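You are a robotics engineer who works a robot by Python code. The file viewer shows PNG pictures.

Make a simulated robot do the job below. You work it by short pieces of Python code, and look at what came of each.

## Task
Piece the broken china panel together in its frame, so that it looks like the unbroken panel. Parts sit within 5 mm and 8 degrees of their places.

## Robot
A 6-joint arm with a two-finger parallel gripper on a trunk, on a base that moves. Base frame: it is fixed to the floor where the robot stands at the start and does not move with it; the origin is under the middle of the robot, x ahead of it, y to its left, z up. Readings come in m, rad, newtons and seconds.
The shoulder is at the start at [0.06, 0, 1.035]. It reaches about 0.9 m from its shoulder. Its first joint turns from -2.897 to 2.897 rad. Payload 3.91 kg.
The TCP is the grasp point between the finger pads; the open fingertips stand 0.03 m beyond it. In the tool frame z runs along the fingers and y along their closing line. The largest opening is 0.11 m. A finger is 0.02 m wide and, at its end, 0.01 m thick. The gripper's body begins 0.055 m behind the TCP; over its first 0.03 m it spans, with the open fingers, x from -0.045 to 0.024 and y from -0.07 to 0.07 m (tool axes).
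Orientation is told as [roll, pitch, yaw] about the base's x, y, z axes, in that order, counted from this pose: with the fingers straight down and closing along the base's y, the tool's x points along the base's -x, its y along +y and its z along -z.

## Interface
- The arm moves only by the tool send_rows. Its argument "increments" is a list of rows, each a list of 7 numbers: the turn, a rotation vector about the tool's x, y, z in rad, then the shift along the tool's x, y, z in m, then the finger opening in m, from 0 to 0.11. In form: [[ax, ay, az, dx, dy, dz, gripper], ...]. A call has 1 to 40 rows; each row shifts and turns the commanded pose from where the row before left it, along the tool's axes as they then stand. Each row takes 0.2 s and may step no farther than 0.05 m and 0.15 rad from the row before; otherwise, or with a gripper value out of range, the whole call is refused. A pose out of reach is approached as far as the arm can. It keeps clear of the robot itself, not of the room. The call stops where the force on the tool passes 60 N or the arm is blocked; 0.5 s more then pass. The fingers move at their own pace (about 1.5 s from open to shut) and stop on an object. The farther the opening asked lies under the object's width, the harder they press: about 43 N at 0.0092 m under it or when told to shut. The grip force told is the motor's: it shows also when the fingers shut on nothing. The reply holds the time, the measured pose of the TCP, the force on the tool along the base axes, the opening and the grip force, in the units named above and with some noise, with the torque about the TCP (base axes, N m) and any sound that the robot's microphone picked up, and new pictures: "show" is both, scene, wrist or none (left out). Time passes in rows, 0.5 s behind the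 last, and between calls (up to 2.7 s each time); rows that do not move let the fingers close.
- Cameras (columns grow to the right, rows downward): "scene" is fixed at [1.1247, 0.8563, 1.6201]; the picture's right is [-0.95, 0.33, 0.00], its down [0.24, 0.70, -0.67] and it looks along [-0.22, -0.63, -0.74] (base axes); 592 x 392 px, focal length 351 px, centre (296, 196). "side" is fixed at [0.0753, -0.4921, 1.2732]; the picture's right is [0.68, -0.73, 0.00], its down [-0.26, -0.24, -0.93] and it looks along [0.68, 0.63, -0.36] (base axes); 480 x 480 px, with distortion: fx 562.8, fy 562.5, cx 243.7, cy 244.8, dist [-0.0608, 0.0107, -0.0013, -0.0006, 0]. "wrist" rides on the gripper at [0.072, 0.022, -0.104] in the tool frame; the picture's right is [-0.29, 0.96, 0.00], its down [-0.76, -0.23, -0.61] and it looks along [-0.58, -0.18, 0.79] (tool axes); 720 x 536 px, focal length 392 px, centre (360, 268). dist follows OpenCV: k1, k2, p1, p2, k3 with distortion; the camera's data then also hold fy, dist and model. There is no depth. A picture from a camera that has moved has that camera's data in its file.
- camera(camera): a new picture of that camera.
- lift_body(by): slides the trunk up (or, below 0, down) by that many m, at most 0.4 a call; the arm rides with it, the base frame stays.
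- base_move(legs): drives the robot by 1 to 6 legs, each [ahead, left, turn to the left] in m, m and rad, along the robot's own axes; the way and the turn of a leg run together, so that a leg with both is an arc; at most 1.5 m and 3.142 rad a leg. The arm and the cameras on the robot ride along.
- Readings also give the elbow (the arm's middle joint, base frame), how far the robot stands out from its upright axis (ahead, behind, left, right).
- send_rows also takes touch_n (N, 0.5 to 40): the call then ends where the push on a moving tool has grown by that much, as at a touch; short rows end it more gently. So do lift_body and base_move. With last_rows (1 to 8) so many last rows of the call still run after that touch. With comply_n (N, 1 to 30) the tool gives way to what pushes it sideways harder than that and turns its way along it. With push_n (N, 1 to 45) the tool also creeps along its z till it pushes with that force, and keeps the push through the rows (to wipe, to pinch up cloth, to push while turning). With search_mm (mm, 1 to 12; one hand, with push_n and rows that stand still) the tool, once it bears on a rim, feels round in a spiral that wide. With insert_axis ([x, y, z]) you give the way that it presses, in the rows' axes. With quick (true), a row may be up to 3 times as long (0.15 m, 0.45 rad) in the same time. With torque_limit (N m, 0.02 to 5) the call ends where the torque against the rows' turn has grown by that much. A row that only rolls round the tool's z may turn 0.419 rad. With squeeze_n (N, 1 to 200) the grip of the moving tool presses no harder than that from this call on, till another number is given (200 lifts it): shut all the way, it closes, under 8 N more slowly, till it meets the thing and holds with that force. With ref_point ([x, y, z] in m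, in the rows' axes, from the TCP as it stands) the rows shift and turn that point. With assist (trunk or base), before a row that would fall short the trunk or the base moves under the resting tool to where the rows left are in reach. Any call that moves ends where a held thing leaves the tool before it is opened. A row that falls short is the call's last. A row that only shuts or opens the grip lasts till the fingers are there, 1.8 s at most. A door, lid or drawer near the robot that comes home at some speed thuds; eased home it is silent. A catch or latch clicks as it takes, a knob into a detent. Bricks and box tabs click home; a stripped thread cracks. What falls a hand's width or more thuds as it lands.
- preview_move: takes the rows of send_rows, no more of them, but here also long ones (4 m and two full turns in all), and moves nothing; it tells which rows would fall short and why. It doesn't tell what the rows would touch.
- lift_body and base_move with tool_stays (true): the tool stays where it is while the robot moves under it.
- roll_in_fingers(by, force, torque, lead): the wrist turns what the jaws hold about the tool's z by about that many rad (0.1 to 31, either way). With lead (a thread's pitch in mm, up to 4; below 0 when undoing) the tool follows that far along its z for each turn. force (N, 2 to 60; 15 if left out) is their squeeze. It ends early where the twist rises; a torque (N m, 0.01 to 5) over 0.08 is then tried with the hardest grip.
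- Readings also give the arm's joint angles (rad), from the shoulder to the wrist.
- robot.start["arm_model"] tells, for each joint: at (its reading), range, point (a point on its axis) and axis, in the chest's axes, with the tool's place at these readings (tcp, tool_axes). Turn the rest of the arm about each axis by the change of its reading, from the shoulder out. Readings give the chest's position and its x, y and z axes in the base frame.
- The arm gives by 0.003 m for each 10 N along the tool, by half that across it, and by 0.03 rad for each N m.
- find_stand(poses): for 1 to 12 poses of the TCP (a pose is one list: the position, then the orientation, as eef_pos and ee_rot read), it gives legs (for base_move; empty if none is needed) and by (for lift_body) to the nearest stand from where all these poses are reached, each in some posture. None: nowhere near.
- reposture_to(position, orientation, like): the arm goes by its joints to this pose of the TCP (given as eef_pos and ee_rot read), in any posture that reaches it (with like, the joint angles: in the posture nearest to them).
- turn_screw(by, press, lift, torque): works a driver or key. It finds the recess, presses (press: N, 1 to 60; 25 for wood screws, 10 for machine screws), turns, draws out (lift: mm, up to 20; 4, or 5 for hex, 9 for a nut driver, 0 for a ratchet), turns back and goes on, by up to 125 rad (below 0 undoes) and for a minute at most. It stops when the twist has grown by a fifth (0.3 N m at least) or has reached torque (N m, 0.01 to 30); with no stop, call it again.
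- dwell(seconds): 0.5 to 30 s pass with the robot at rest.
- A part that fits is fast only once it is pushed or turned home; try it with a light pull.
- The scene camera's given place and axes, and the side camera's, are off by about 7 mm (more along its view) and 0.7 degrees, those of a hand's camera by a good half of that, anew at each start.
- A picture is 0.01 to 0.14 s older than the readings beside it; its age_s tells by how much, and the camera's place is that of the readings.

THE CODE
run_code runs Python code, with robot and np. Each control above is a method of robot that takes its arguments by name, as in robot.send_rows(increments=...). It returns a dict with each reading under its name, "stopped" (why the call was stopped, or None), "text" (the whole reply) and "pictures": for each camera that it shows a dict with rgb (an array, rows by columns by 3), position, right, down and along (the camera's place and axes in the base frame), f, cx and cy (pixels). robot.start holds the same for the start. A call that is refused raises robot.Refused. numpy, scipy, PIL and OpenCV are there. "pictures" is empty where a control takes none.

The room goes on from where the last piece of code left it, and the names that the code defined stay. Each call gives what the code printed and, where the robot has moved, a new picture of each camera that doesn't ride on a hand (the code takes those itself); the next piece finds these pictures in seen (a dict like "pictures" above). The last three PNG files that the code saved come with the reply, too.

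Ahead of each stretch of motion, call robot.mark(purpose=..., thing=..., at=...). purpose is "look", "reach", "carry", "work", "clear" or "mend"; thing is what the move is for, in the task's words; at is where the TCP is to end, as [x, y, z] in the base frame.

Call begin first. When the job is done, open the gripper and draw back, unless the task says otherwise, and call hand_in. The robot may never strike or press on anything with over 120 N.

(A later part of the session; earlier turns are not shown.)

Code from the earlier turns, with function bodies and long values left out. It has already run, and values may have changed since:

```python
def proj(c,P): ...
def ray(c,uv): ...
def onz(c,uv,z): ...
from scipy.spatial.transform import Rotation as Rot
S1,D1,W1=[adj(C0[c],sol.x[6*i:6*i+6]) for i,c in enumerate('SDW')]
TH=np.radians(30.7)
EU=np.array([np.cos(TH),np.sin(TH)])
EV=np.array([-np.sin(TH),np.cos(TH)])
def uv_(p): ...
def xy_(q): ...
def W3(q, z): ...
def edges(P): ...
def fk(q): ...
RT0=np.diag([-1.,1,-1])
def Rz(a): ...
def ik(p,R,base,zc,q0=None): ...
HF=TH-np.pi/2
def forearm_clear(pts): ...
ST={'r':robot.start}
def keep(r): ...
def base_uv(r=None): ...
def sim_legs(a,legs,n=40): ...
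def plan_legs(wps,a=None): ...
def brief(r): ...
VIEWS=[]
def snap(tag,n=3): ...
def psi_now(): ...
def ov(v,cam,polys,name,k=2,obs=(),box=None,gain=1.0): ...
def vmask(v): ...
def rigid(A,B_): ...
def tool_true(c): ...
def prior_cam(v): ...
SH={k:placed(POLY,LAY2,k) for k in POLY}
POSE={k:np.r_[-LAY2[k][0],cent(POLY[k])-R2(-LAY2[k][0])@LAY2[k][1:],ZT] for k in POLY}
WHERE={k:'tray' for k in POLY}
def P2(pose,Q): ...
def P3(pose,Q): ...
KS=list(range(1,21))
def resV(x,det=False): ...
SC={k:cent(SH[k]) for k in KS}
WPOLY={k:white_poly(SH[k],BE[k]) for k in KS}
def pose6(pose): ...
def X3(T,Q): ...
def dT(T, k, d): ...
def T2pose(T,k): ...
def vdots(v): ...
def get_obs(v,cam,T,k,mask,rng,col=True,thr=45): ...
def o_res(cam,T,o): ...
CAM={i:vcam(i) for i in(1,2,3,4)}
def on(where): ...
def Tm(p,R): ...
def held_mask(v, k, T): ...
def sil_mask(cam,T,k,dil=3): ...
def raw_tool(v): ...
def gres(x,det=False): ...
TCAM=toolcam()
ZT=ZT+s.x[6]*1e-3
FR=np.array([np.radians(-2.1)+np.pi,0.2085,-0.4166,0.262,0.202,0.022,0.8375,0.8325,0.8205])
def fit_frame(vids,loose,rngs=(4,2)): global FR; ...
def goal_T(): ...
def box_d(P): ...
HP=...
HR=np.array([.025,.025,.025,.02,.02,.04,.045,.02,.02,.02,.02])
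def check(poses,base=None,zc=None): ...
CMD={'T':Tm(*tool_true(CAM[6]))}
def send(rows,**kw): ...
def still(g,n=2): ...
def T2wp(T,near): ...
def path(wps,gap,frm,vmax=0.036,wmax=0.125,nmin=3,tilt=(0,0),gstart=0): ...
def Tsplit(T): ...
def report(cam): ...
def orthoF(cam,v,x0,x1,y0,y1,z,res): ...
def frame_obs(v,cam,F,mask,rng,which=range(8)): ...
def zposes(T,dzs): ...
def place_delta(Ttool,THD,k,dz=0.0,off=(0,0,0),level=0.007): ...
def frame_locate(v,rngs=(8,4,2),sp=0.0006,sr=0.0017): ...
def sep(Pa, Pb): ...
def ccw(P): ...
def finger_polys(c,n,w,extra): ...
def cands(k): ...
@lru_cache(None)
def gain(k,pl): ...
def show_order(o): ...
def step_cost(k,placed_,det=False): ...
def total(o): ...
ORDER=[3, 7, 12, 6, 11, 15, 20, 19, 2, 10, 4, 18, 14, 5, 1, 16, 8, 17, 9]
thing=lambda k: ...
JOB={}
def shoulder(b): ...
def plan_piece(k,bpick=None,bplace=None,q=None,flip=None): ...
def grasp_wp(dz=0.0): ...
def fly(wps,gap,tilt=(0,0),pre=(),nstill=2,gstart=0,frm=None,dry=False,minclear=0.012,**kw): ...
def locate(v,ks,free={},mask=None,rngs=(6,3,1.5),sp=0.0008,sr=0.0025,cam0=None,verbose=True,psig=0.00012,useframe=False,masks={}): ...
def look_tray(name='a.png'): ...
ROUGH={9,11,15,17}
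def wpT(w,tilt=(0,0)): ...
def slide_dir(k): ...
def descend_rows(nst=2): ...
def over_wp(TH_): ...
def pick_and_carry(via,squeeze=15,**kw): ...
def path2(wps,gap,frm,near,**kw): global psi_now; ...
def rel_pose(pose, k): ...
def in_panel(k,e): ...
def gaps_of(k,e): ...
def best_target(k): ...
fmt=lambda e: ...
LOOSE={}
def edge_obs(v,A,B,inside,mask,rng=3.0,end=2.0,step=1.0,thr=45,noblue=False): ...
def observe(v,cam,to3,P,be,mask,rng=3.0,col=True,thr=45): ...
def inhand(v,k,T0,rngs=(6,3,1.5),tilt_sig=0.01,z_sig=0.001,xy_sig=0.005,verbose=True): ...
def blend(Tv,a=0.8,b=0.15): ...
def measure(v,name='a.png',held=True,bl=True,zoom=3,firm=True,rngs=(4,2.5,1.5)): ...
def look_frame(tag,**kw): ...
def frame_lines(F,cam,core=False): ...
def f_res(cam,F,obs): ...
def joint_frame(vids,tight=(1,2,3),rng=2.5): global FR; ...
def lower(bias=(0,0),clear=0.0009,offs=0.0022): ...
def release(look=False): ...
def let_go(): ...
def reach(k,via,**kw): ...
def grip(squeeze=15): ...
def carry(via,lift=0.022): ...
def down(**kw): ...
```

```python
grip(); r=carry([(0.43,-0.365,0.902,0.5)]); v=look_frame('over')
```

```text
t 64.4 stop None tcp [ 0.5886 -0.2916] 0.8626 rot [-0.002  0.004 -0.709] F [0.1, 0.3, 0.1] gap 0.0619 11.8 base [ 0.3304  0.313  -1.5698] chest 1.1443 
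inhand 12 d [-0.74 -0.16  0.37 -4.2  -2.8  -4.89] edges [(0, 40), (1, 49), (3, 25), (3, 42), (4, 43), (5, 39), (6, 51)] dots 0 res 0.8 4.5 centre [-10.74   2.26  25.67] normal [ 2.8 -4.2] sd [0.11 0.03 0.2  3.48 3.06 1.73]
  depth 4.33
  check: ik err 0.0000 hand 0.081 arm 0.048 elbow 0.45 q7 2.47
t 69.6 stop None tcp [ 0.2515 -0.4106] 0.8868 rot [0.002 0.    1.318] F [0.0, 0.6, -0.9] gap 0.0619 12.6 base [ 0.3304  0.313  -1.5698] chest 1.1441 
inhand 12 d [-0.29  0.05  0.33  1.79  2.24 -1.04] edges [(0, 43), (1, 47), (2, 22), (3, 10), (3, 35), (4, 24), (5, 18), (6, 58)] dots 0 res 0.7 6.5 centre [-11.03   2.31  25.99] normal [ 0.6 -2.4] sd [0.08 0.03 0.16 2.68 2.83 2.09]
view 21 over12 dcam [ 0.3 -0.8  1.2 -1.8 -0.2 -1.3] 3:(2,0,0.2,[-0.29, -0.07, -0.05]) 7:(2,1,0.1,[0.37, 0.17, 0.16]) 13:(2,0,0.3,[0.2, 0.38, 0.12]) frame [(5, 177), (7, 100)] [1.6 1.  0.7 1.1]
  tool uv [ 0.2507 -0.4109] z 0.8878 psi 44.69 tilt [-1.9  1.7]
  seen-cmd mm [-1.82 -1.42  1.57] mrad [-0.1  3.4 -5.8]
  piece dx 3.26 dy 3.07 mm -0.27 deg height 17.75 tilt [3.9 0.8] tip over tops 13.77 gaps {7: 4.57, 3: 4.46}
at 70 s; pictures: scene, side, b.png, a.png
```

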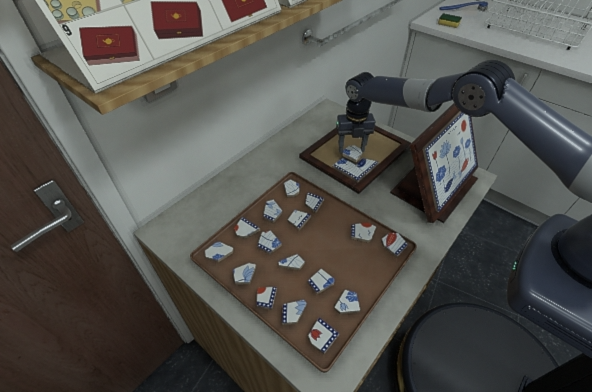

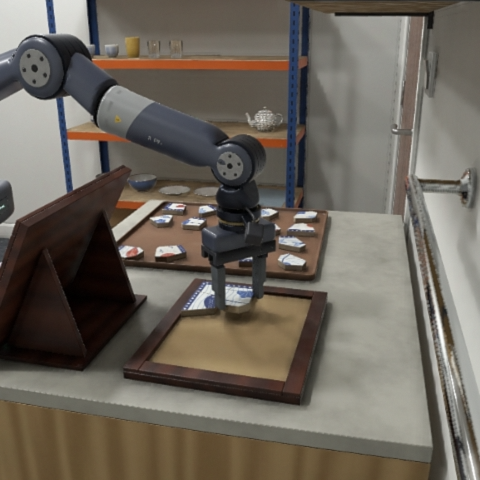

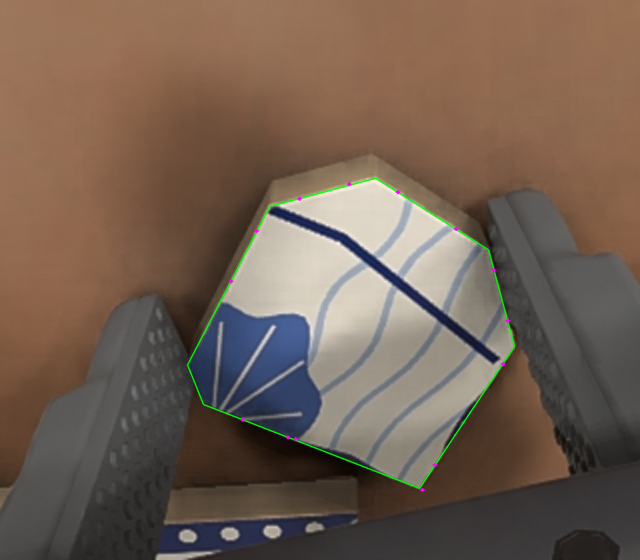

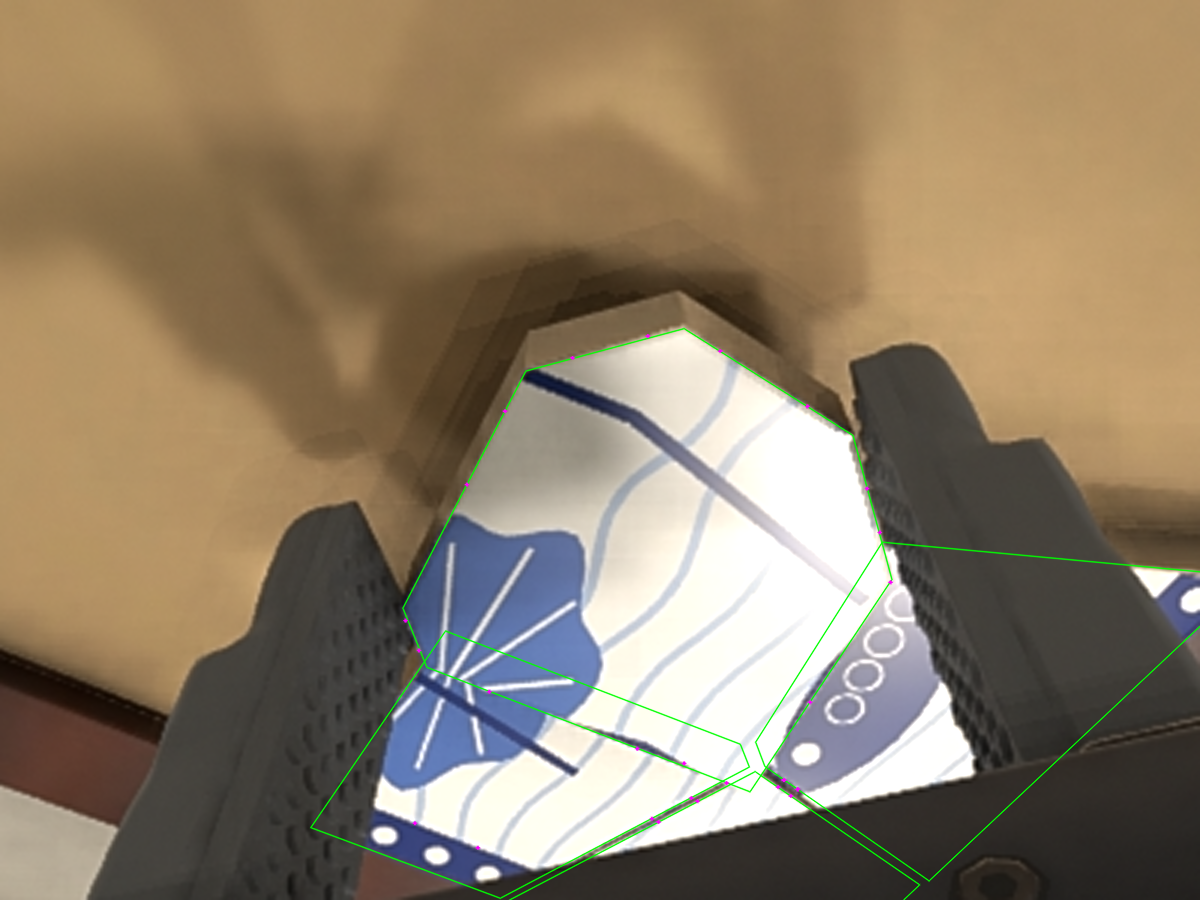

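```python
import inspect
TH_g,_=inhand(VIEWS[20],12,JOB['TH'],rngs=(3,1.5),tilt_sig=0.005); JOB['TH']=TH_g
def measure(v,name='a.png',held=True,bl=True,zoom=3,firm=True,rngs=(4,2.5,1.5)):
    k=JOB['k']; fr={j:LOOSE.get(j,0.00015) for j in KS}; v.pop('mask',None)
    if held:
        TH2,oh=inhand(v,k,JOB['TH'],rngs=rngs,verbose=False,**(dict(tilt_sig=0.004,z_sig=0.0001,xy_sig=0.0005) if firm else {}))
        mv=np.abs(proj(TCAM,X3(TH2,SH[k]))-proj(TCAM,X3(JOB['TH'],SH[k]))).max(); print('  in-hand shift %.2f px'%mv,'edges',len(oh['ob']),'res %.1f'%np.median(np.abs(o_res(TCAM,TH2,oh))))
        if mv>0.8 or not firm: JOB['TH']=TH2; print('  SLIP? centre',(X3(TH2,SC[k])[0]*1e3).round(2),(TH2[:2,2]*1e3).round(1))
        v['mask']=vmask(v)|sil_mask(TCAM,JOB['TH'],k)
    v['placed']=on('frame'); cam,T,ob=locate(v,on('frame'),free=fr,useframe=True,rngs=(7,4,2.5,1.5),sp=0.0006,sr=0.002)
    for o in ob:
        j=o['k']; near=np.linalg.norm(X3(T[j],SC[j])[0]-cam['position'])<0.21
        if near and (len(o['ob'])>=4 or (len(o['ob'])>=2 and len(o['dQ'])>=3)): POSE[j]=T2pose(T[j],j); LOOSE.pop(j,None)
    Tv=Tm(*tool_true(cam)); JOB['Tv']=Tv; polys=[X3(T[j],SH[j]) for j in T]; obs=sum([o['ob'] for o in ob],[])
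    if bl: blend(Tv)
    if held:
        Tp=Tv@JOB['TH']; pose=T2pose(Tp,k); e=rel_pose(pose,k); JOB['pose']=pose; polys.append(X3(Tp,SH[k])); obs+=oh['ob']
        print('  piece',fmt(e),'height %.2f'%((pose[3]-FR[7]-0.012)*1e3),'tilt',(Tp[:2,2]*1e3).round(1),'tip over tops %.2f'%((Tv[2,3]-0.03-FR[7]-0.012)*1e3),'gaps',{j:round(float(g)*1e3,2) for j,g in gaps_of(k,e).items()})
    if name: ov(v,cam,polys,name,k=zoom,obs=obs,box=(160,40,560,340),gain=1.0)
    return v
measure(VIEWS[21],bl=False,name=None); r=down()
```

```text
inhand 12 d [ 0.28 -0.05 -0.29 -2.61 -2.68  0.81] edges [(0, 40), (1, 49), (3, 26), (3, 43), (4, 43), (5, 39), (6, 51)] dots 0 res 0.8 4.6 centre [-10.75   2.26  25.7 ] normal [ 3.2 -5. ] sd [0.11 0.03 0.2  3.34 3.07 1.75]
  in-hand shift 0.50 px edges 8 res 0.6
view 21 over12 dcam [ 0.4 -0.7  1.  -1.4 -0.4 -1.3] 3:(2,0,0.4,[-0.3, -0.06, -0.05]) 7:(2,1,0.1,[0.32, 0.22, 0.18]) 13:(2,0,0.4,[0.2, 0.42, 0.1]) frame [(5, 176), (7, 99)] [2.  1.3 1.  1.4]
  tool uv [ 0.2509 -0.4108] z 0.8876 psi 44.69 tilt [-1.6  1.6]
  piece dx 3.28 dy 3.18 mm -0.32 deg height 17.86 tilt [ 5.6 -2.8] tip over tops 13.58 gaps {7: 4.57, 3: 4.55}
target dx 0.01 dy -0.17 mm -0.16 deg depth 4.30 slide [1.4 1.7] True
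t 72.5 stop stopped in row 12: the force on the tool changed by as much as was asked; the commanded pose now lies on the row's line, as far along as the tool got tcp [ 0.2553 -0.4068] 0.8708 rot [ 1.000e-03 -1.000e-03  1.327e+00] F [0.7, 1.3, 0.3] gap 0.0619 11.8 base [ 0.3305  0.3129 -1.5698] chest 1.1441 
  in-hand shift 0.41 px edges 8 res 1.0
view 22 down12 dcam [ 0.1 -0.2 -0.1 -1.  -1.   0.5] 7:(1,0,0.1,[0.25, 0.13, 0.09]) frame [(5, 174), (7, 69)] [ 0.5  0.7 -0.5  0.2]
  tool uv [ 0.2548 -0.4065] z 0.8700 psi 45.38 tilt [ 0.  -0.1]
  seen-cmd mm [0.22 0.92 2.27] mrad [1.9 1.1 4.1]
  piece dx -0.44 dy -1.29 mm 0.36 deg height 0.27 tilt [ 4.  -4.4] tip over tops -4.03 gaps {7: 0.7, 3: 0.7}
at 73 s; pictures: scene, side, a.png
```

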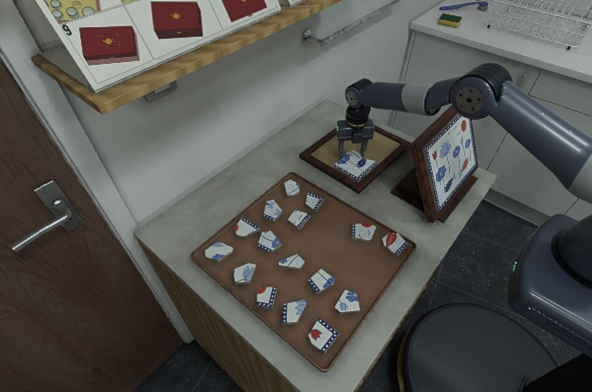

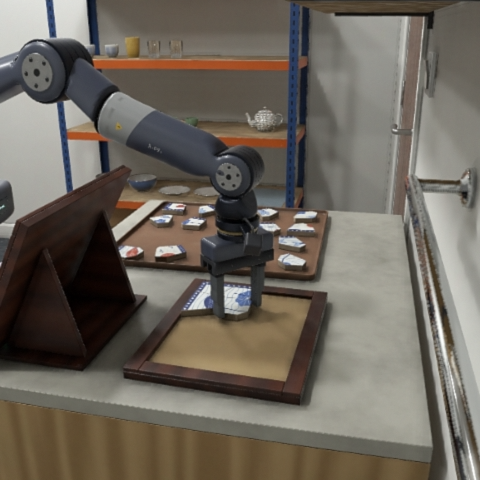

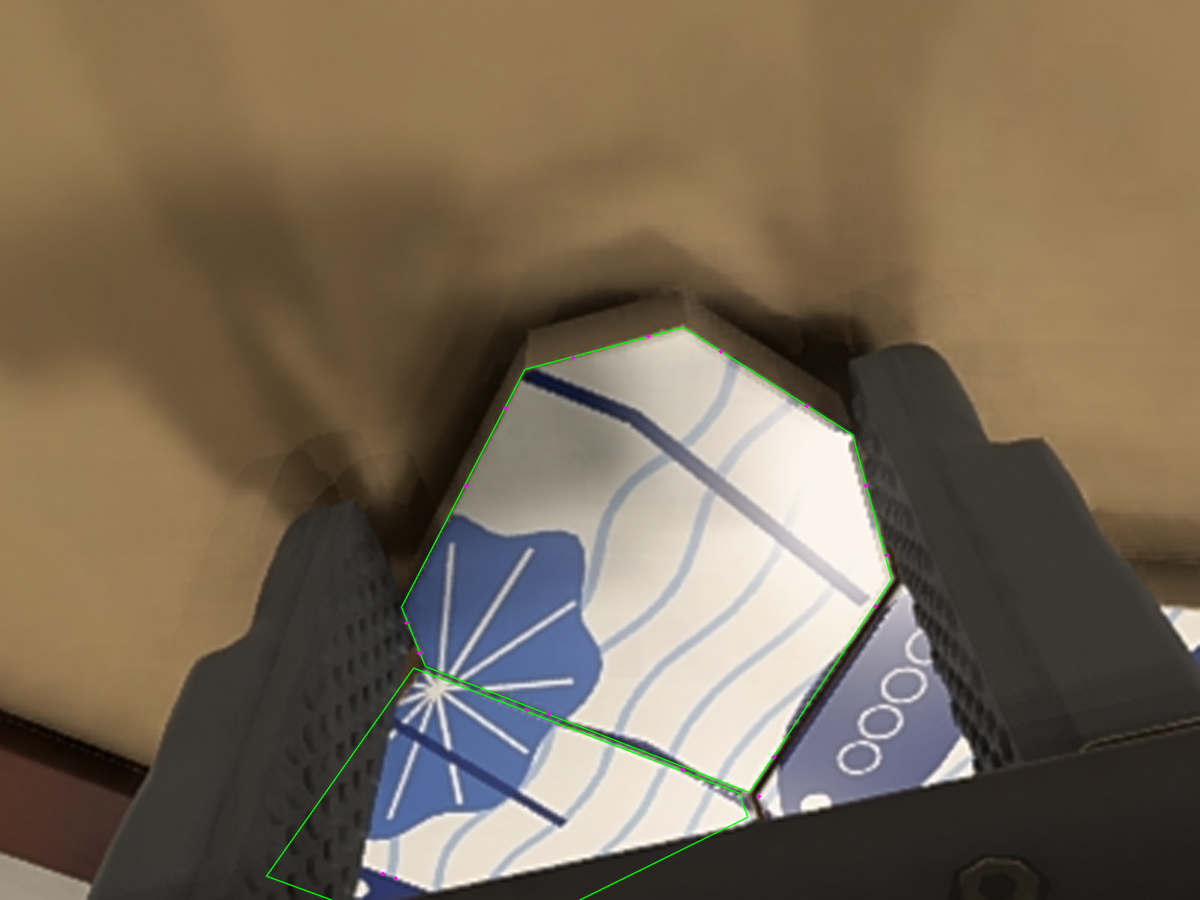

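```python
r=let_go()
sb2=lambda x,y:np.array([350+x/6,260+y/6])
for z in(0.1,0.15): print(z,uv_(onz(S1,[sb2(283,620),sb2(300,510),sb2(325,460),sb2(360,410),sb2(300,760)],z)).round(3).tolist())
print(uv_(onz(S1,[sb2(250,480),sb2(170,600)],0.0)).round(3).tolist())
for k,b in[(6,(0.30,0.288)),(11,(0.26,0.288)),(15,(0.21,0.288)),(2,(0.16,0.288)),(17,(0.11,0.288)),(14,(0.2,0.288)),(10,(0.25,0.288))]:
    pl=set(on('frame'))|set(ORDER[:ORDER.index(k)]); q=step_cost(k,pl,True)[2]; c=P2(FR,q['c']); print(k,c.round(3),'pick',P2(POSE[k],q['c']).round(3),'reach',np.linalg.norm(c-[b[0],b[1]-0.06]).round(3),end=' ')
    q_,e,pts=ik(W3(c,0.868),Rz(HF)@RT0,[*xy_(b),HF],1.145); print('ikerr %.4f elbow %.2f forearm axis %.3f'%(e,q_[3],forearm_clear(pts)))
```

```text
t 74.0 stop None tcp [ 0.256  -0.4067] 0.8899 rot [ 3.000e-03 -1.000e-03  1.327e+00] F [-0.2, 0.2, 0.3] gap 0.0678 0.0 base [ 0.3304  0.313  -1.5698] chest 1.1441 
0.1 [[0.429, 0.049], [0.357, 0.021], [0.314, 0.017], [0.266, 0.019], [0.498, 0.1]]
0.15 [[0.449, 0.048], [0.379, 0.021], [0.338, 0.018], [0.291, 0.019], [0.516, 0.098]]
[[0.317, -0.019], [0.43, -0.019]]
6 [ 0.311 -0.452] pick [ 0.685 -0.208] reach 0.68 ikerr 0.0000 elbow 0.29 forearm axis 0.079
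11 [ 0.265 -0.449] pick [ 0.795 -0.364] reach 0.677 ikerr 0.0000 elbow 0.33 forearm axis 0.083
15 [ 0.203 -0.445] pick [ 0.79  -0.451] reach 0.673 ikerr 0.0000 elbow 0.37 forearm axis 0.088
2 [ 0.165 -0.428] pick [ 0.685 -0.12 ] reach 0.656 ikerr 0.0000 elbow 0.53 forearm axis 0.101
17 [ 0.106 -0.444] pick [ 0.697 -0.459] reach 0.672 ikerr 0.0000 elbow 0.38 forearm axis 0.088
14 [ 0.109 -0.393] pick [ 0.682 -0.375] reach 0.627 ikerr 0.0000 elbow 0.74 forearm axis 0.110
10 [ 0.151 -0.392] pick [ 0.683 -0.286] reach 0.628 ikerr 0.0000 elbow 0.73 forearm axis 0.109
at 74 s; pictures: scene, side
```

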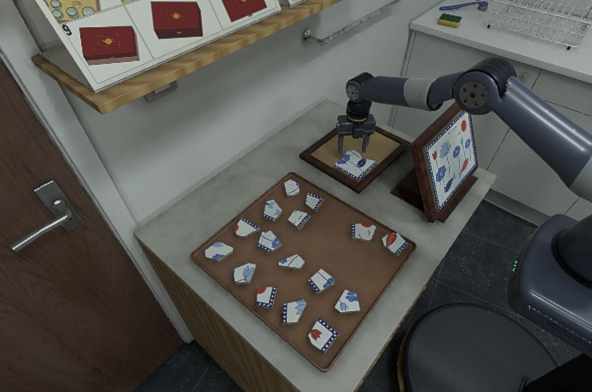

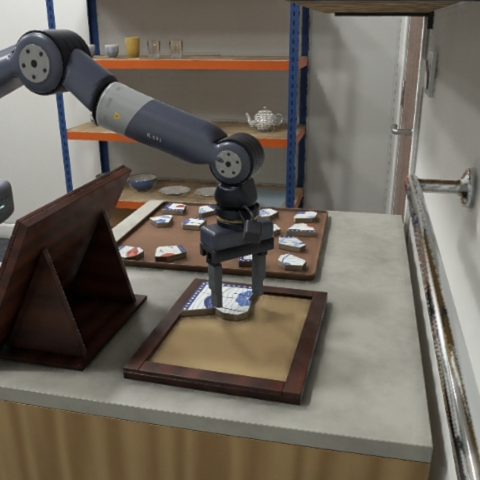

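```python
def baseT(r=None):
    b=(r or ST['r'])['robot x, y, heading']; return Tm(np.array([b[0],b[1],0]),Rz(b[2]))
def drive(wps,minc=-0.0075):
    legs,c,um=plan_legs(wps); B0=baseT(); print('legs',np.round(legs,3).tolist(),'clear to top edge %.3f'%c,'umin %.3f'%um); assert c>minc and um>-0.385
    # the hand and forearm along the way
    P=sim_legs(base_uv(),legs,8); Tl=np.linalg.inv(B0)@CMD['T']; q=np.array(ST['r']['joint angles']); pts=fk(q)[2]+[0,0,ST['r']['chest position'][2]]; m=[9,9]
    for b in P:
        Bm=Tm(W3(b[:2],0),Rz(b[2]+TH)); T=Bm@Tl; L=pts[4]+(pts[5]-pts[4])*np.linspace(-0.3,1,30)[:,None]; L=L@Bm[:3,:3].T+Bm[:3,3]
        m=[min(m[0],(box_d(T[:3,3]+HP@T[:3,:3].T)-HR).min()),min(m[1],box_d(L).min()-0.042)]
    print('  easel clearance hand %.3f arm %.3f'%tuple(m)); assert min(m)>0.015
    r=keep(robot.base_move(legs=legs)); CMD['T']=baseT()@Tl; brief(r); assert r['stopped'] is None; return r
robot.mark(purpose='reach',thing=thing(6),at=list(W3((0.685,-0.208),0.863)))
r=drive([(0.31,0.290,-90)])
r=reach(6,[(0.43,-0.37,0.903,0.35),(0.58,-0.28,0.903,0.7)]); v=look_tray()
```

```text
legs [[0.023, -0.02, -0.001]] clear to top edge -0.006 umin 0.310
  easel clearance hand 0.123 arm 0.053
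t 75.2 stop None tcp [ 0.2346 -0.4288] 0.8902 rot [ 3.000e-03 -1.000e-03  1.325e+00] F [0.5, -0.4, -0.5] gap 0.0678 0.1 base [ 0.3127  0.2884 -1.5728] chest 1.1449 
6 w1-4(12) w 53.6 free pick [ 0.685 -0.208] reach 0.574 place [ 0.311 -0.452] reach 0.680 
  opts [[245.0, 0.0, -98.0, -86.0, 48.0, -4.0], [1405.0, 180.0, 82.0, -266.0, -132.0, 176.0]]
  check: ik err 0.0000 hand 0.087 arm 0.064 elbow 0.52 q7 2.41
t 80.2 stop None tcp [ 0.6842 -0.2039] 0.8798 rot [-0.004  0.005 -1.174] F [0.0, -0.7, 0.0] gap 0.0665 0.1 base [ 0.3127  0.2884 -1.5728] chest 1.1449 
view 23 pre6 dcam [-1.   0.4 -0.7 -0.5 -2.3  2.5] 2:(3,0,0.1,) 5:(4,2,0.5,[0.19, 0.03, 0.19]) 6:(6,3,1.2,) 8:(5,3,0.7,) 9:(2,5,0.7,[1.68, 1.86, -0.0]) 10:(2,0,0.4,) frame [] []
  tool uv [ 0.6839 -0.2034] z 0.8787 psi -97.80 tilt [2.5 3.4]
  seen-cmd mm [-0.97  4.66  0.05] mrad [2.5 3.4 2.8]
at 80 s; pictures: scene, side, a.png
```

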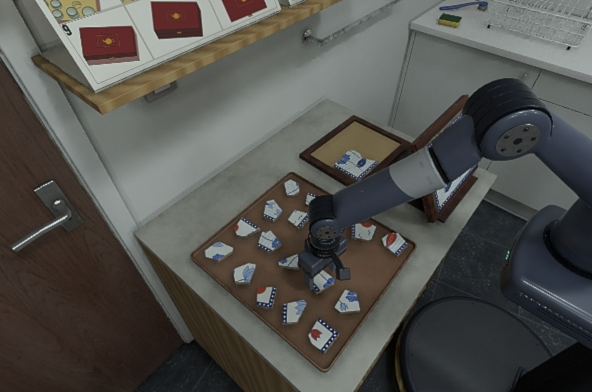

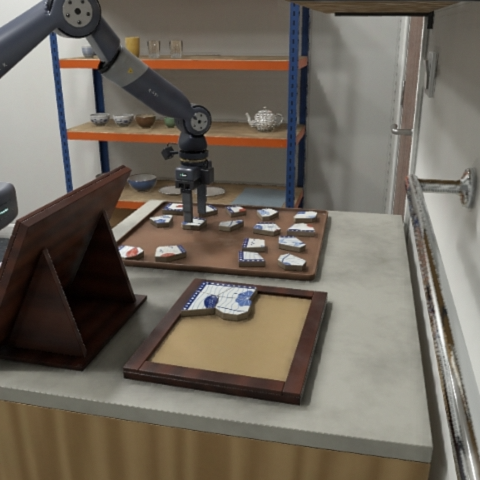

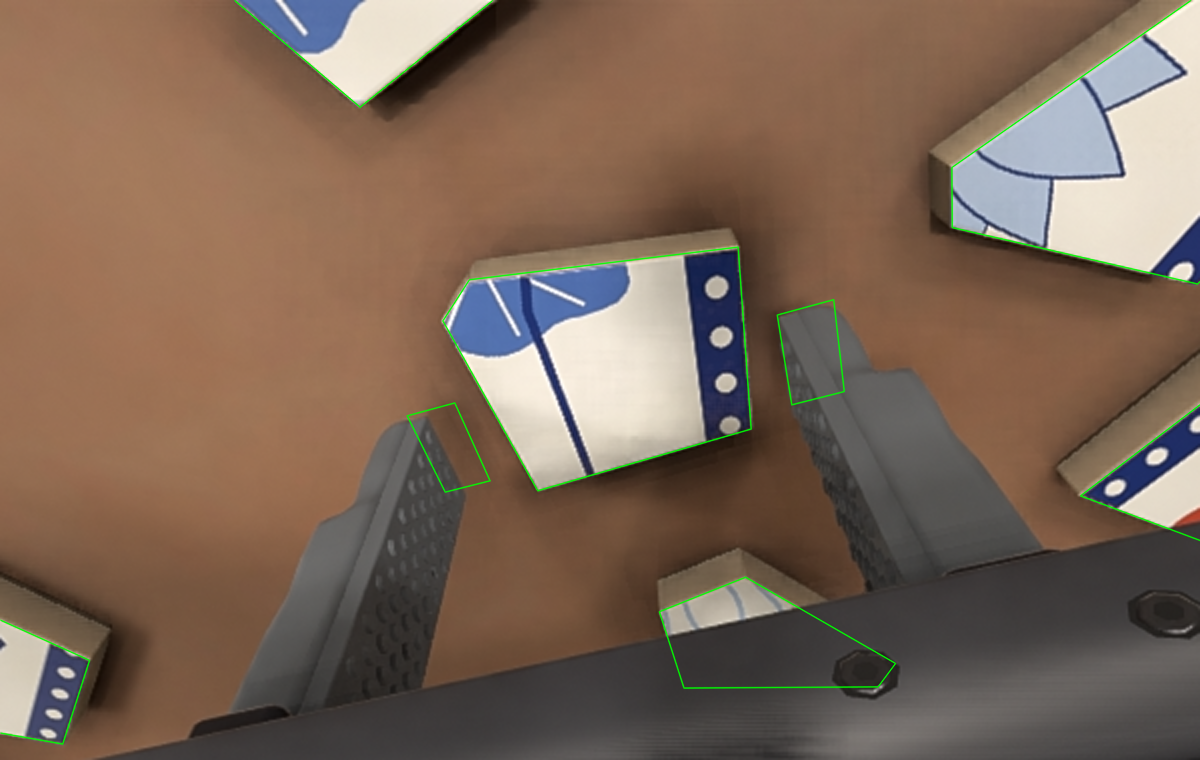

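```python
def blend(Tv,a=0.8,b=0.15):
    T=CMD['T']; e=Tv[:3,3]-T[:3,3]; w=Rot.from_matrix(Tv[:3,:3]@T[:3,:3].T).as_rotvec()
    print('  seen-cmd mm',(np.r_[e[:2]@EU,e[:2]@EV,e[2]]*1e3).round(2),'mrad',(w*1e3).round(1))
    CMD['T']=Tm(Tv[:3,3]-np.clip((1-a)*e,-0.00025,0.00025),Rot.from_rotvec(w*b).as_matrix()@T[:3,:3])
blend(Tm(*tool_true(CAM[23])),b=0.1)
_drive=drive
def drive(wps,**kw):
    r=_drive(wps,**kw); e=np.array(r['eef_pos'])-CMD['T'][:3,3]; print('  read-cmd',(e*1e3).round(1)); CMD['T'][:3,3]+=0.7*e; return r
grip(); r=carry([(0.58,-0.29,0.902,0.3),(0.43,-0.39,0.902,0.7)]); v=look_frame('over')
```

```text
seen-cmd mm [-0.19  0.93  0.01] mrad [2.2 2.9 2.4]
t 82.8 stop None tcp [ 0.6857 -0.209 ] 0.8623 rot [-0.005  0.003 -1.171] F [0.1, -0.1, 0.5] gap 0.0535 12.8 base [ 0.3127  0.2884 -1.5728] chest 1.1449 
inhand 6 d [ -0.24  -0.19  -1.37 -21.83   5.83  -2.69] edges [(0, 88), (1, 100), (2, 23), (2, 103), (3, 15), (4, 80)] dots 3 res 1.0 4.5 centre [ 7.76 -1.18 23.93] normal [ -5.9 -21.8] sd [0.07 0.02 0.12 4.35 3.18 1.99]
  depth 6.07
  check: ik err 0.0000 hand 0.120 arm 0.040 elbow 0.29 q7 0.85
t 86.5 stop None tcp [ 0.3119 -0.4557] 0.8836 rot [-0.013 -0.002 -0.957] F [0.6, -0.5, -1.0] gap 0.0535 12.1 base [ 0.3127  0.2884 -1.5728] chest 1.1448 
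  in-hand shift 1.33 px edges 6 res 0.6
  SLIP? centre [ 7.31 -1.15 24.43] [-11.2 -17.5]
view 25 over6 dcam [ 0.7  1.  -0.5 -1.5  0.3  0.4] 7:(5,2,1.1,[-0.14, 0.29, 0.07]) 12:(7,0,1.3,[0.44, -0.52, -0.28]) frame [(3, 148), (5, 167)] [0.2 0.3 0.9 0.3]
  tool uv [ 0.3134 -0.4553] z 0.8829 psi -85.52 tilt [-10.5  11.1]
  seen-cmd mm [ 0.77 -1.58 -1.6 ] mrad [-1.9  3.8  5.3]
  piece dx -1.86 dy 4.26 mm 0.59 deg height 14.42 tilt [ 3.3 -8.7] tip over tops 8.84 gaps {-3: -0.47, 7: 5.58, 12: 5.73}
at 87 s; pictures: scene, side, b.png, a.png
```

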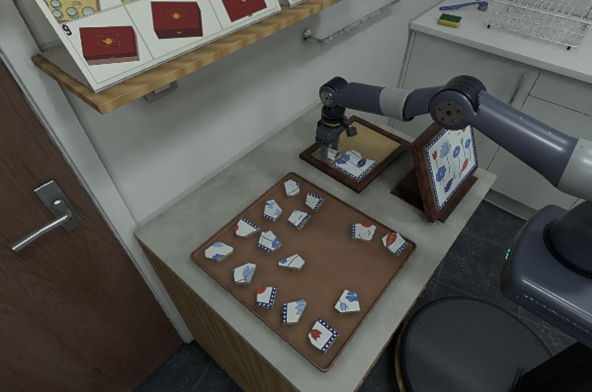

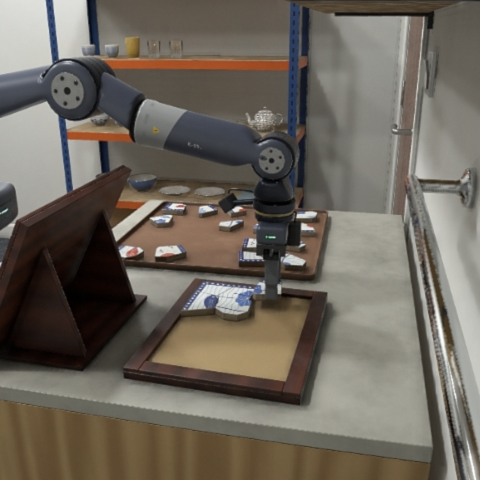

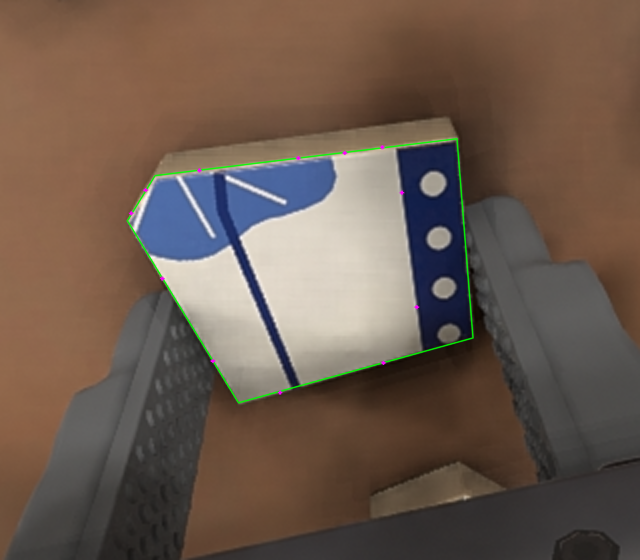

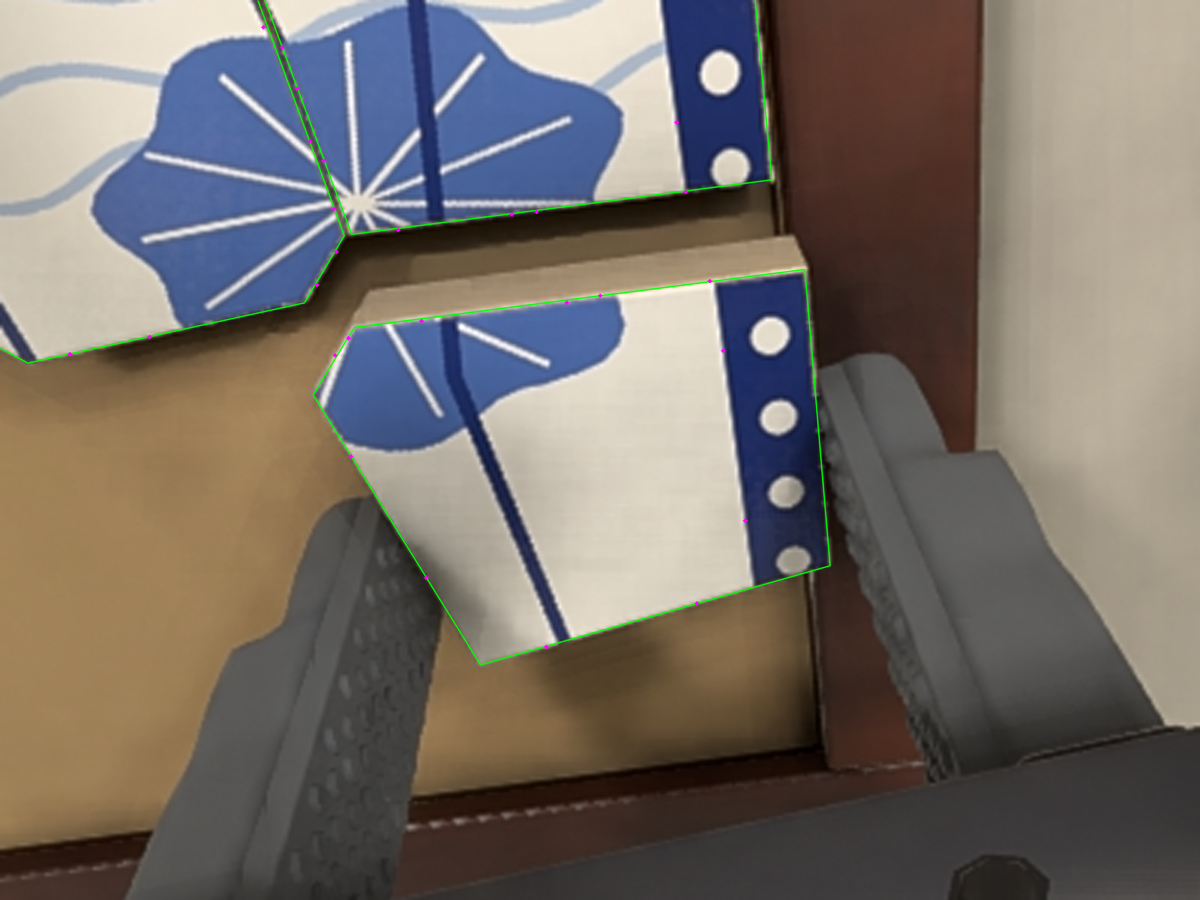

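```python
def edge_mm(cam,T,o):
    k=o['k']; out=[]; A,B_,t,N,L=edges(WPOLY[k]); Ti=np.linalg.inv(T)
    for x in o['ob']:
        d=ray(cam,x['pts']-x['b']*x['n']); n=T[:3,2]; P=cam['position']+d*(((T[:3,3]-cam['position'])@n)/(d@n))[:,None]; Q=(P@Ti[:3,:3].T+Ti[:3,3])[:,:2]
        out.append((x['e'],'c' if x.get('col') else '',x['N'],((Q-A[x['e']])@N[x['e']]*1e3).round(2).tolist()))
    return out
for i in(3,15,23,24):
    v=VIEWS[i]; v.pop('mask',None); ks=[k for k in KS if WHERE[k]=='tray' or k==6]
    cam,T,ob=locate(v,ks,free={6:0.002,9:0.002,11:0.002,15:0.002,17:0.002},mask=(held_mask(v,6,JOB['TH'])&False)|vmask(v) if i!=24 else vmask(v)&~sil_mask(TCAM,JOB['TH'],6,4)|held_mask(v,6,JOB['TH']))
    for o in ob:
        if o['k']==6: print('   ',edge_mm(cam,T[6],o), 'dots px',(proj(cam,X3(T[6],o['dQ']))-o['dq']).round(2).tolist())
TH_=np.linalg.inv(Tm(*tool_true(cam)))@T[6]; print((X3(TH_,SC[6])*1e3).round(2),(TH_[:2,2]*1e3).round(1))
```

```text
view 3 tray2 dcam [-0.6 -0.3 -0.6  1.8 -0.1 -0.2] 2:(6,0,0.7,) 5:(4,0,0.2,) 6:(5,3,0.7,) 8:(4,4,0.3,) 14:(3,0,0.3,[-1.5, 5.28, -0.03]) 16:(4,5,0.3,) 18:(2,6,0.3,) 19:(3,0,0.1,) 20:(3,0,0.4,) frame [] []
  tool uv [ 0.5161 -0.2553] z 1.0022 psi -38.09 tilt [ 6.5 -2.9]
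    [(0, '', 34, [0.0, -0.04]), (1, '', 55, [0.16, 0.08]), (2, '', 12, [-0.06, -0.03]), (2, 'c', 42, [0.17, 0.16]), (4, '', 54, [0.08, -0.0])] dots px [[0.08, -0.02], [0.02, 0.02], [-0.06, 0.06]]
view 15 pre7 dcam [ 1.4  1.1 -0.4 -0.5  3.9  0.9] 2:(3,0,0.7,) 6:(6,1,0.7,[-0.63, -0.23, 0.03]) 8:(4,4,0.6,) 18:(2,8,0.3,) frame [] []
  tool uv [ 0.5971 -0.2083] z 0.8793 psi -50.89 tilt [-3.7  3. ]
    [(1, '', 28, [0.13, 0.1]), (2, '', 19, [-0.06, 0.01]), (2, 'c', 74, [0.18, 0.09]), (3, 'c', 15, [0.02, -0.15]), (4, '', 12, [0.05, 0.12]), (4, 'c', 18, [0.04, 0.12])] dots px [[-0.01, 0.05]]
view 23 pre6 dcam [-1.1  0.4 -0.7 -0.6 -2.4  2.6] 2:(3,0,0.2,) 5:(4,2,0.5,[0.15, 0.03, 0.19]) 6:(6,3,1.1,) 8:(5,3,0.7,) 9:(2,5,0.7,[1.65, 1.87, 0.0]) 10:(2,0,0.5,) frame [] []
  tool uv [ 0.6839 -0.2034] z 0.8787 psi -97.79 tilt [2.4 3.3]
    [(0, '', 80, [-0.04, -0.08]), (1, '', 91, [0.1, -0.02]), (2, '', 27, [-0.07, 0.1]), (2, 'c', 89, [0.07, 0.01]), (3, 'c', 18, [0.17, -0.01]), (4, '', 80, [0.02, -0.19])] dots px [[0.17, -0.22], [0.02, -0.09], [-0.13, 0.03]]
view 24 grip6 dcam [-0.7  0.7 -0.3  0.8 -2.2  0.1] 2:(3,0,0.4,) 5:(4,1,0.7,[-0.01, 0.0, 0.19]) 6:(6,3,1.6,) 8:(3,3,0.5,) 9:(1,2,0.4,[1.44, 1.88, -0.04]) frame [] []
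  tool uv [ 0.6852 -0.2076] z 0.8617 psi -97.78 tilt [2.6 3.5]
    [(0, '', 87, [-0.01, -0.08]), (1, '', 100, [0.13, -0.01]), (2, '', 25, [0.07, -0.16]), (2, 'c', 99, [0.03, -0.03]), (3, '', 15, [0.24, 0.23]), (4, '', 80, [0.0, -0.2])] dots px [[0.15, -0.34], [-0.02, -0.14], [-0.11, 0.02]]
[[ 7.5  -1.17 24.34]] [ 3.7 -2.2]
at 87 s; pictures: none, as the robot has not moved
```

```python
def grip_pose(v,k,TH_):
    v.pop('mask',None); T1,o=inhand(v,k,TH_,rngs=(10,6,3),tilt_sig=0.003,z_sig=0.0004,verbose=False)
    mask=vmask(v)&~sil_mask(TCAM,T1,k,4)|held_mask(v,k,T1); old=POSE[k].copy()
    c0=prior_cam(v); X=onz(c0,proj(TCAM,X3(T1,SH[k])),ZT); th,t=rigid(SH[k],uv_(X)); POSE[k]=np.r_[th,t,ZT]
    fr={j:0.002 for j in ROUGH}; fr[k]=0.004
    cam,T,ob=locate(v,[j for j in KS if WHERE[j]=='tray' or j==k],free=fr,mask=mask,rngs=(5,3,1.5),sp=0.0006,sr=0.002)
    JOB['TH']=np.linalg.inv(Tm(*tool_true(cam)))@T[k]; o=[o for o in ob if o['k']==k][0]
    JOB['TH_ref'],_=inhand(v,k,JOB['TH'],rngs=(2.5,1.5),verbose=False,**FIRM)
    print('  in hand: centre',(X3(JOB['TH'],SC[k])[0]*1e3).round(2),'normal',(JOB['TH'][:2,2]*1e3).round(1),'moved on closing',((P2(T2pose(T[k],k),SC[k])-P2(old,SC[k]))*1e3).round(2),np.degrees((T2pose(T[k],k)[0]-old[0]+np.pi)%(2*np.pi)-np.pi).round(2),'edges',[(a,b,d) for a,b,c,d in edge_mm(cam,T[k],o)])
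    return cam,o
FIRM=dict(tilt_sig=0.004,z_sig=0.0001,xy_sig=0.0005)
def grip(squeeze=15):
    k=JOB['k']; rows,Tg=descend_rows(); TH_=np.linalg.inv(Tg)@pose6(POSE[k])
    robot.mark(purpose='reach',thing=thing(k),at=list(Tg[:3,3])); r=send(rows,squeeze_n=squeeze)
    assert r['stopped'] is None and abs(r['finger_gap']-JOB['q']['w'])<0.004,'grip'
    v=snap('grip%d'%k); cam,o=grip_pose(v,k,TH_); WHERE[k]='hand'; blend(Tm(*tool_true(cam)),a=0.5,b=0.1)
    ov(v,TCAM,[X3(JOB['TH'],SH[k])],'b.png',k=2,obs=o['ob'],box=(200,60,520,340))
    d=0.03-X3(JOB['TH'],SC[k])[0,2]; print('  depth %.2f'%(d*1e3)); assert 0.0026<d<0.0062 and np.median(np.abs(o_res(TCAM,JOB['TH'],o)))<2,'in-hand'
def measure(v,name='a.png',held=True,bl=True,zoom=3,rngs=(4,2.5,1.5)):
    k=JOB['k']; fr={j:LOOSE.get(j,0.00015) for j in KS}; v.pop('mask',None)
    if held:
        TH2,oh=inhand(v,k,JOB['TH'],rngs=rngs,verbose=False,**FIRM)
        mv=np.abs(proj(TCAM,X3(TH2,SH[k]))-proj(TCAM,X3(JOB['TH_ref'],SH[k]))).max(); print('  in-hand shift %.2f px'%mv,'edges',len(oh['ob']),'res %.1f'%np.median(np.abs(o_res(TCAM,TH2,oh))),'SLIP?' if mv>0.9 else '')
        v['mask']=vmask(v)|sil_mask(TCAM,JOB['TH'],k)
    v['placed']=on('frame'); cam,T,ob=locate(v,on('frame'),free=fr,useframe=True,rngs=(7,4,2.5,1.5),sp=0.0006,sr=0.002)
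    for o in ob:
        j=o['k']; near=np.linalg.norm(X3(T[j],SC[j])[0]-cam['position'])<0.21
        if near and (len(o['ob'])>=4 or (len(o['ob'])>=2 and len(o['dQ'])>=3)): POSE[j]=T2pose(T[j],j); LOOSE.pop(j,None)
    Tv=Tm(*tool_true(cam)); JOB['Tv']=Tv; polys=[X3(T[j],SH[j]) for j in T]; obs=sum([o['ob'] for o in ob],[])
    if bl: blend(Tv)
    if held:
        Tp=Tv@JOB['TH']; pose=T2pose(Tp,k); e=rel_pose(pose,k); JOB['pose']=pose; polys.append(X3(Tp,SH[k])); obs+=oh['ob']
        print('  piece',fmt(e),'height %.2f'%((pose[3]-FR[7]-0.012)*1e3),'tilt',(Tp[:2,2]*1e3).round(1),'tip over tops %.2f'%((Tv[2,3]-0.03-FR[7]-0.012)*1e3),'gaps',{j:round(float(g)*1e3,2) for j,g in gaps_of(k,e).items()})
    if name: ov(v,cam,polys,name,k=zoom,obs=obs,box=(160,40,560,340),gain=1.0)
    return v
_pd=place_delta
def place_delta(Ttool,THD,k,dz=0.0,off=(0,0,0),level=0.007): return _pd(Ttool,THD,k,dz,off,min(level,0.009))
grip_pose(VIEWS[24],6,JOB['TH']); measure(VIEWS[25],bl=False,name=None); print({j:fmt(rel_pose(POSE[j],j)) for j in on('frame')})
r=down()
```

```text
view 24 grip6 dcam [-0.7  0.7 -0.2  0.9 -2.1  0.1] 2:(3,0,0.4,) 5:(4,1,0.8,[-0.0, 0.0, 0.19]) 6:(6,3,1.6,[-0.39, 0.89, -0.1]) 8:(3,3,0.5,) 9:(1,0,0.0,[0.3, -0.17, -0.03]) frame [] []
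  tool uv [ 0.6852 -0.2076] z 0.8617 psi -97.78 tilt [2.7 3.7]
  in hand: centre [ 7.5  -1.17 24.33] normal [ 3.9 -2.3] moved on closing [0.1  0.05] 0.16 edges [(0, '', [-0.01, -0.09]), (1, '', [0.13, -0.01]), (2, '', [0.07, -0.16]), (2, 'c', [0.03, -0.03]), (3, '', [0.24, 0.23]), (4, '', [0.0, -0.2])]
  in-hand shift 0.72 px edges 7 res 0.7 
view 25 over6 dcam [ 0.7  1.  -0.4 -1.4  0.5  0.5] 7:(5,2,1.1,) 12:(7,0,1.2,) frame [(3, 148), (5, 167)] [-0.   0.2  0.7  0.2]
  tool uv [ 0.3134 -0.4553] z 0.8829 psi -85.51 tilt [-10.5  11.3]
  piece dx -1.83 dy 4.08 mm -0.00 deg height 14.51 tilt [ 7.1 12.4] tip over tops 8.84 gaps {-3: -0.25, 7: 5.45, 12: 5.55}
{3: 'dx 0.19 dy -0.68 mm 0.31 deg', 7: 'dx -0.06 dy -0.27 mm 0.24 deg', 12: 'dx -0.57 dy -0.61 mm -0.22 deg', 13: 'dx 0.42 dy 0.06 mm 0.11 deg'}
target dx 0.03 dy -0.10 mm -0.11 deg depth 5.67 slide [-0.8  2.1] False
t 89.8 stop stopped in row 13: the force on the tool changed by as much as was asked; the commanded pose now lies on the row's line, as far along as the tool got tcp [ 0.3108 -0.4513] 0.8696 rot [ 0.001  0.001 -0.966] F [0.6, 0.3, 1.4] gap 0.0535 12.5 base [ 0.3127  0.2884 -1.5728] chest 1.1448 
  in-hand shift 0.60 px edges 6 res 0.9 
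view 26 down6 dcam [ 0.8  0.7 -0.4 -0.2  2.8  0.7] 7:(3,2,0.4,) 12:(7,0,1.0,[0.02, 0.02, 0.17]) frame [(5, 177)] [1.4 0.6]
  tool uv [ 0.3113 -0.4513] z 0.8686 psi -86.02 tilt [2.2 3. ]
  seen-cmd mm [-0.07 -0.38  1.95] mrad [-1.2  2.3 -2.4]
  piece dx 0.08 dy -0.03 mm -0.51 deg height 0.29 tilt [-1.2 -0.3] tip over tops -5.40 gaps {-3: 1.48, 7: 1.24, 12: 1.16}
at 90 s; pictures: scene, side, a.png
```

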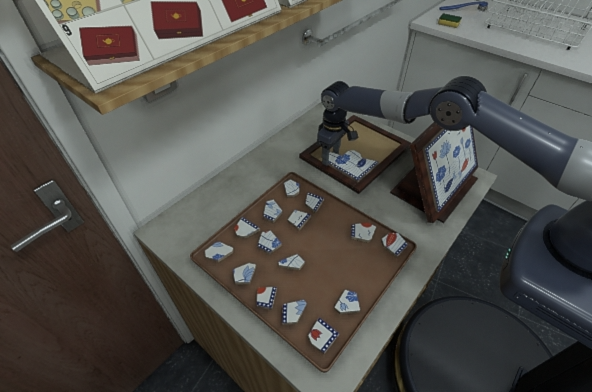

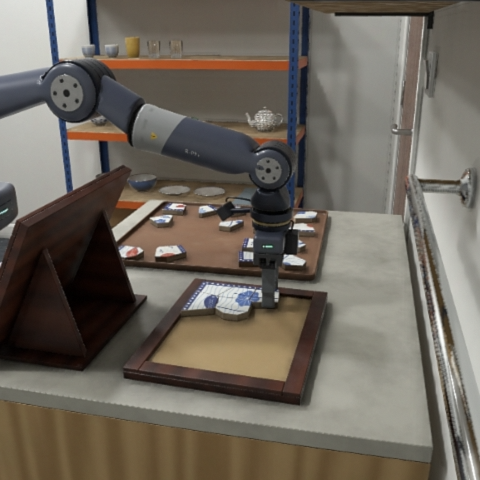

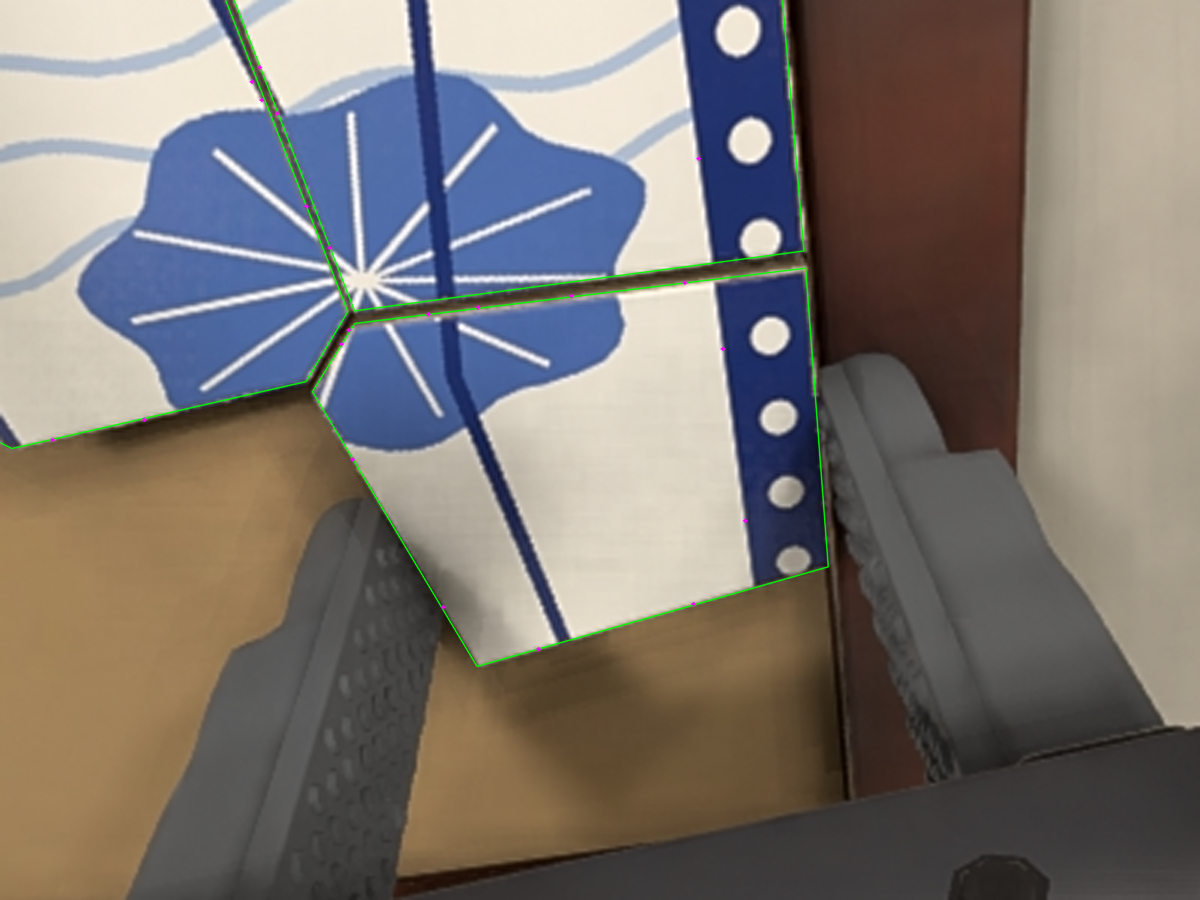

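```python
r=let_go()
robot.mark(purpose='reach',thing=thing(11),at=list(W3((0.795,-0.364),0.863)))
r=drive([(0.52,0.291,-90)])
r=reach(11,[(0.66,-0.41,0.897,0.5)],bplace=np.array([0.27,0.29,-np.pi/2])); v=look_tray()
```

```text
t 91.3 stop None tcp [ 0.3102 -0.4513] 0.8887 rot [ 0.     0.003 -0.966] F [-1.1, 0.1, -0.5] gap 0.0592 0.0 base [ 0.3127  0.2884 -1.5728] chest 1.1448 
legs [[-0.003, 0.207, 0.002]] clear to top edge -0.008 umin 0.313
Traceback (most recent call last):
  File "code65", line 4, in <module>
    r=drive([(0.52,0.291,-90)])
  File "code62", line 9, in drive
    r=_drive(wps,**kw); e=np.array(r['eef_pos'])-CMD['T'][:3,3]; print('  read-cmd',(e*1e3).round(1)); CMD['T'][:3,3]+=0.7*e; return r
  File "code61", line 5, in drive
    legs,c,um=plan_legs(wps); B0=baseT(); print('legs',np.round(legs,3).tolist(),'clear to top edge %.3f'%c,'umin %.3f'%um); assert c>minc and um>-0.385
                                                                                                                                    ^^^^^^^^^^^^^^^^^^^^
AssertionError
at 91 s; pictures: scene, side
```

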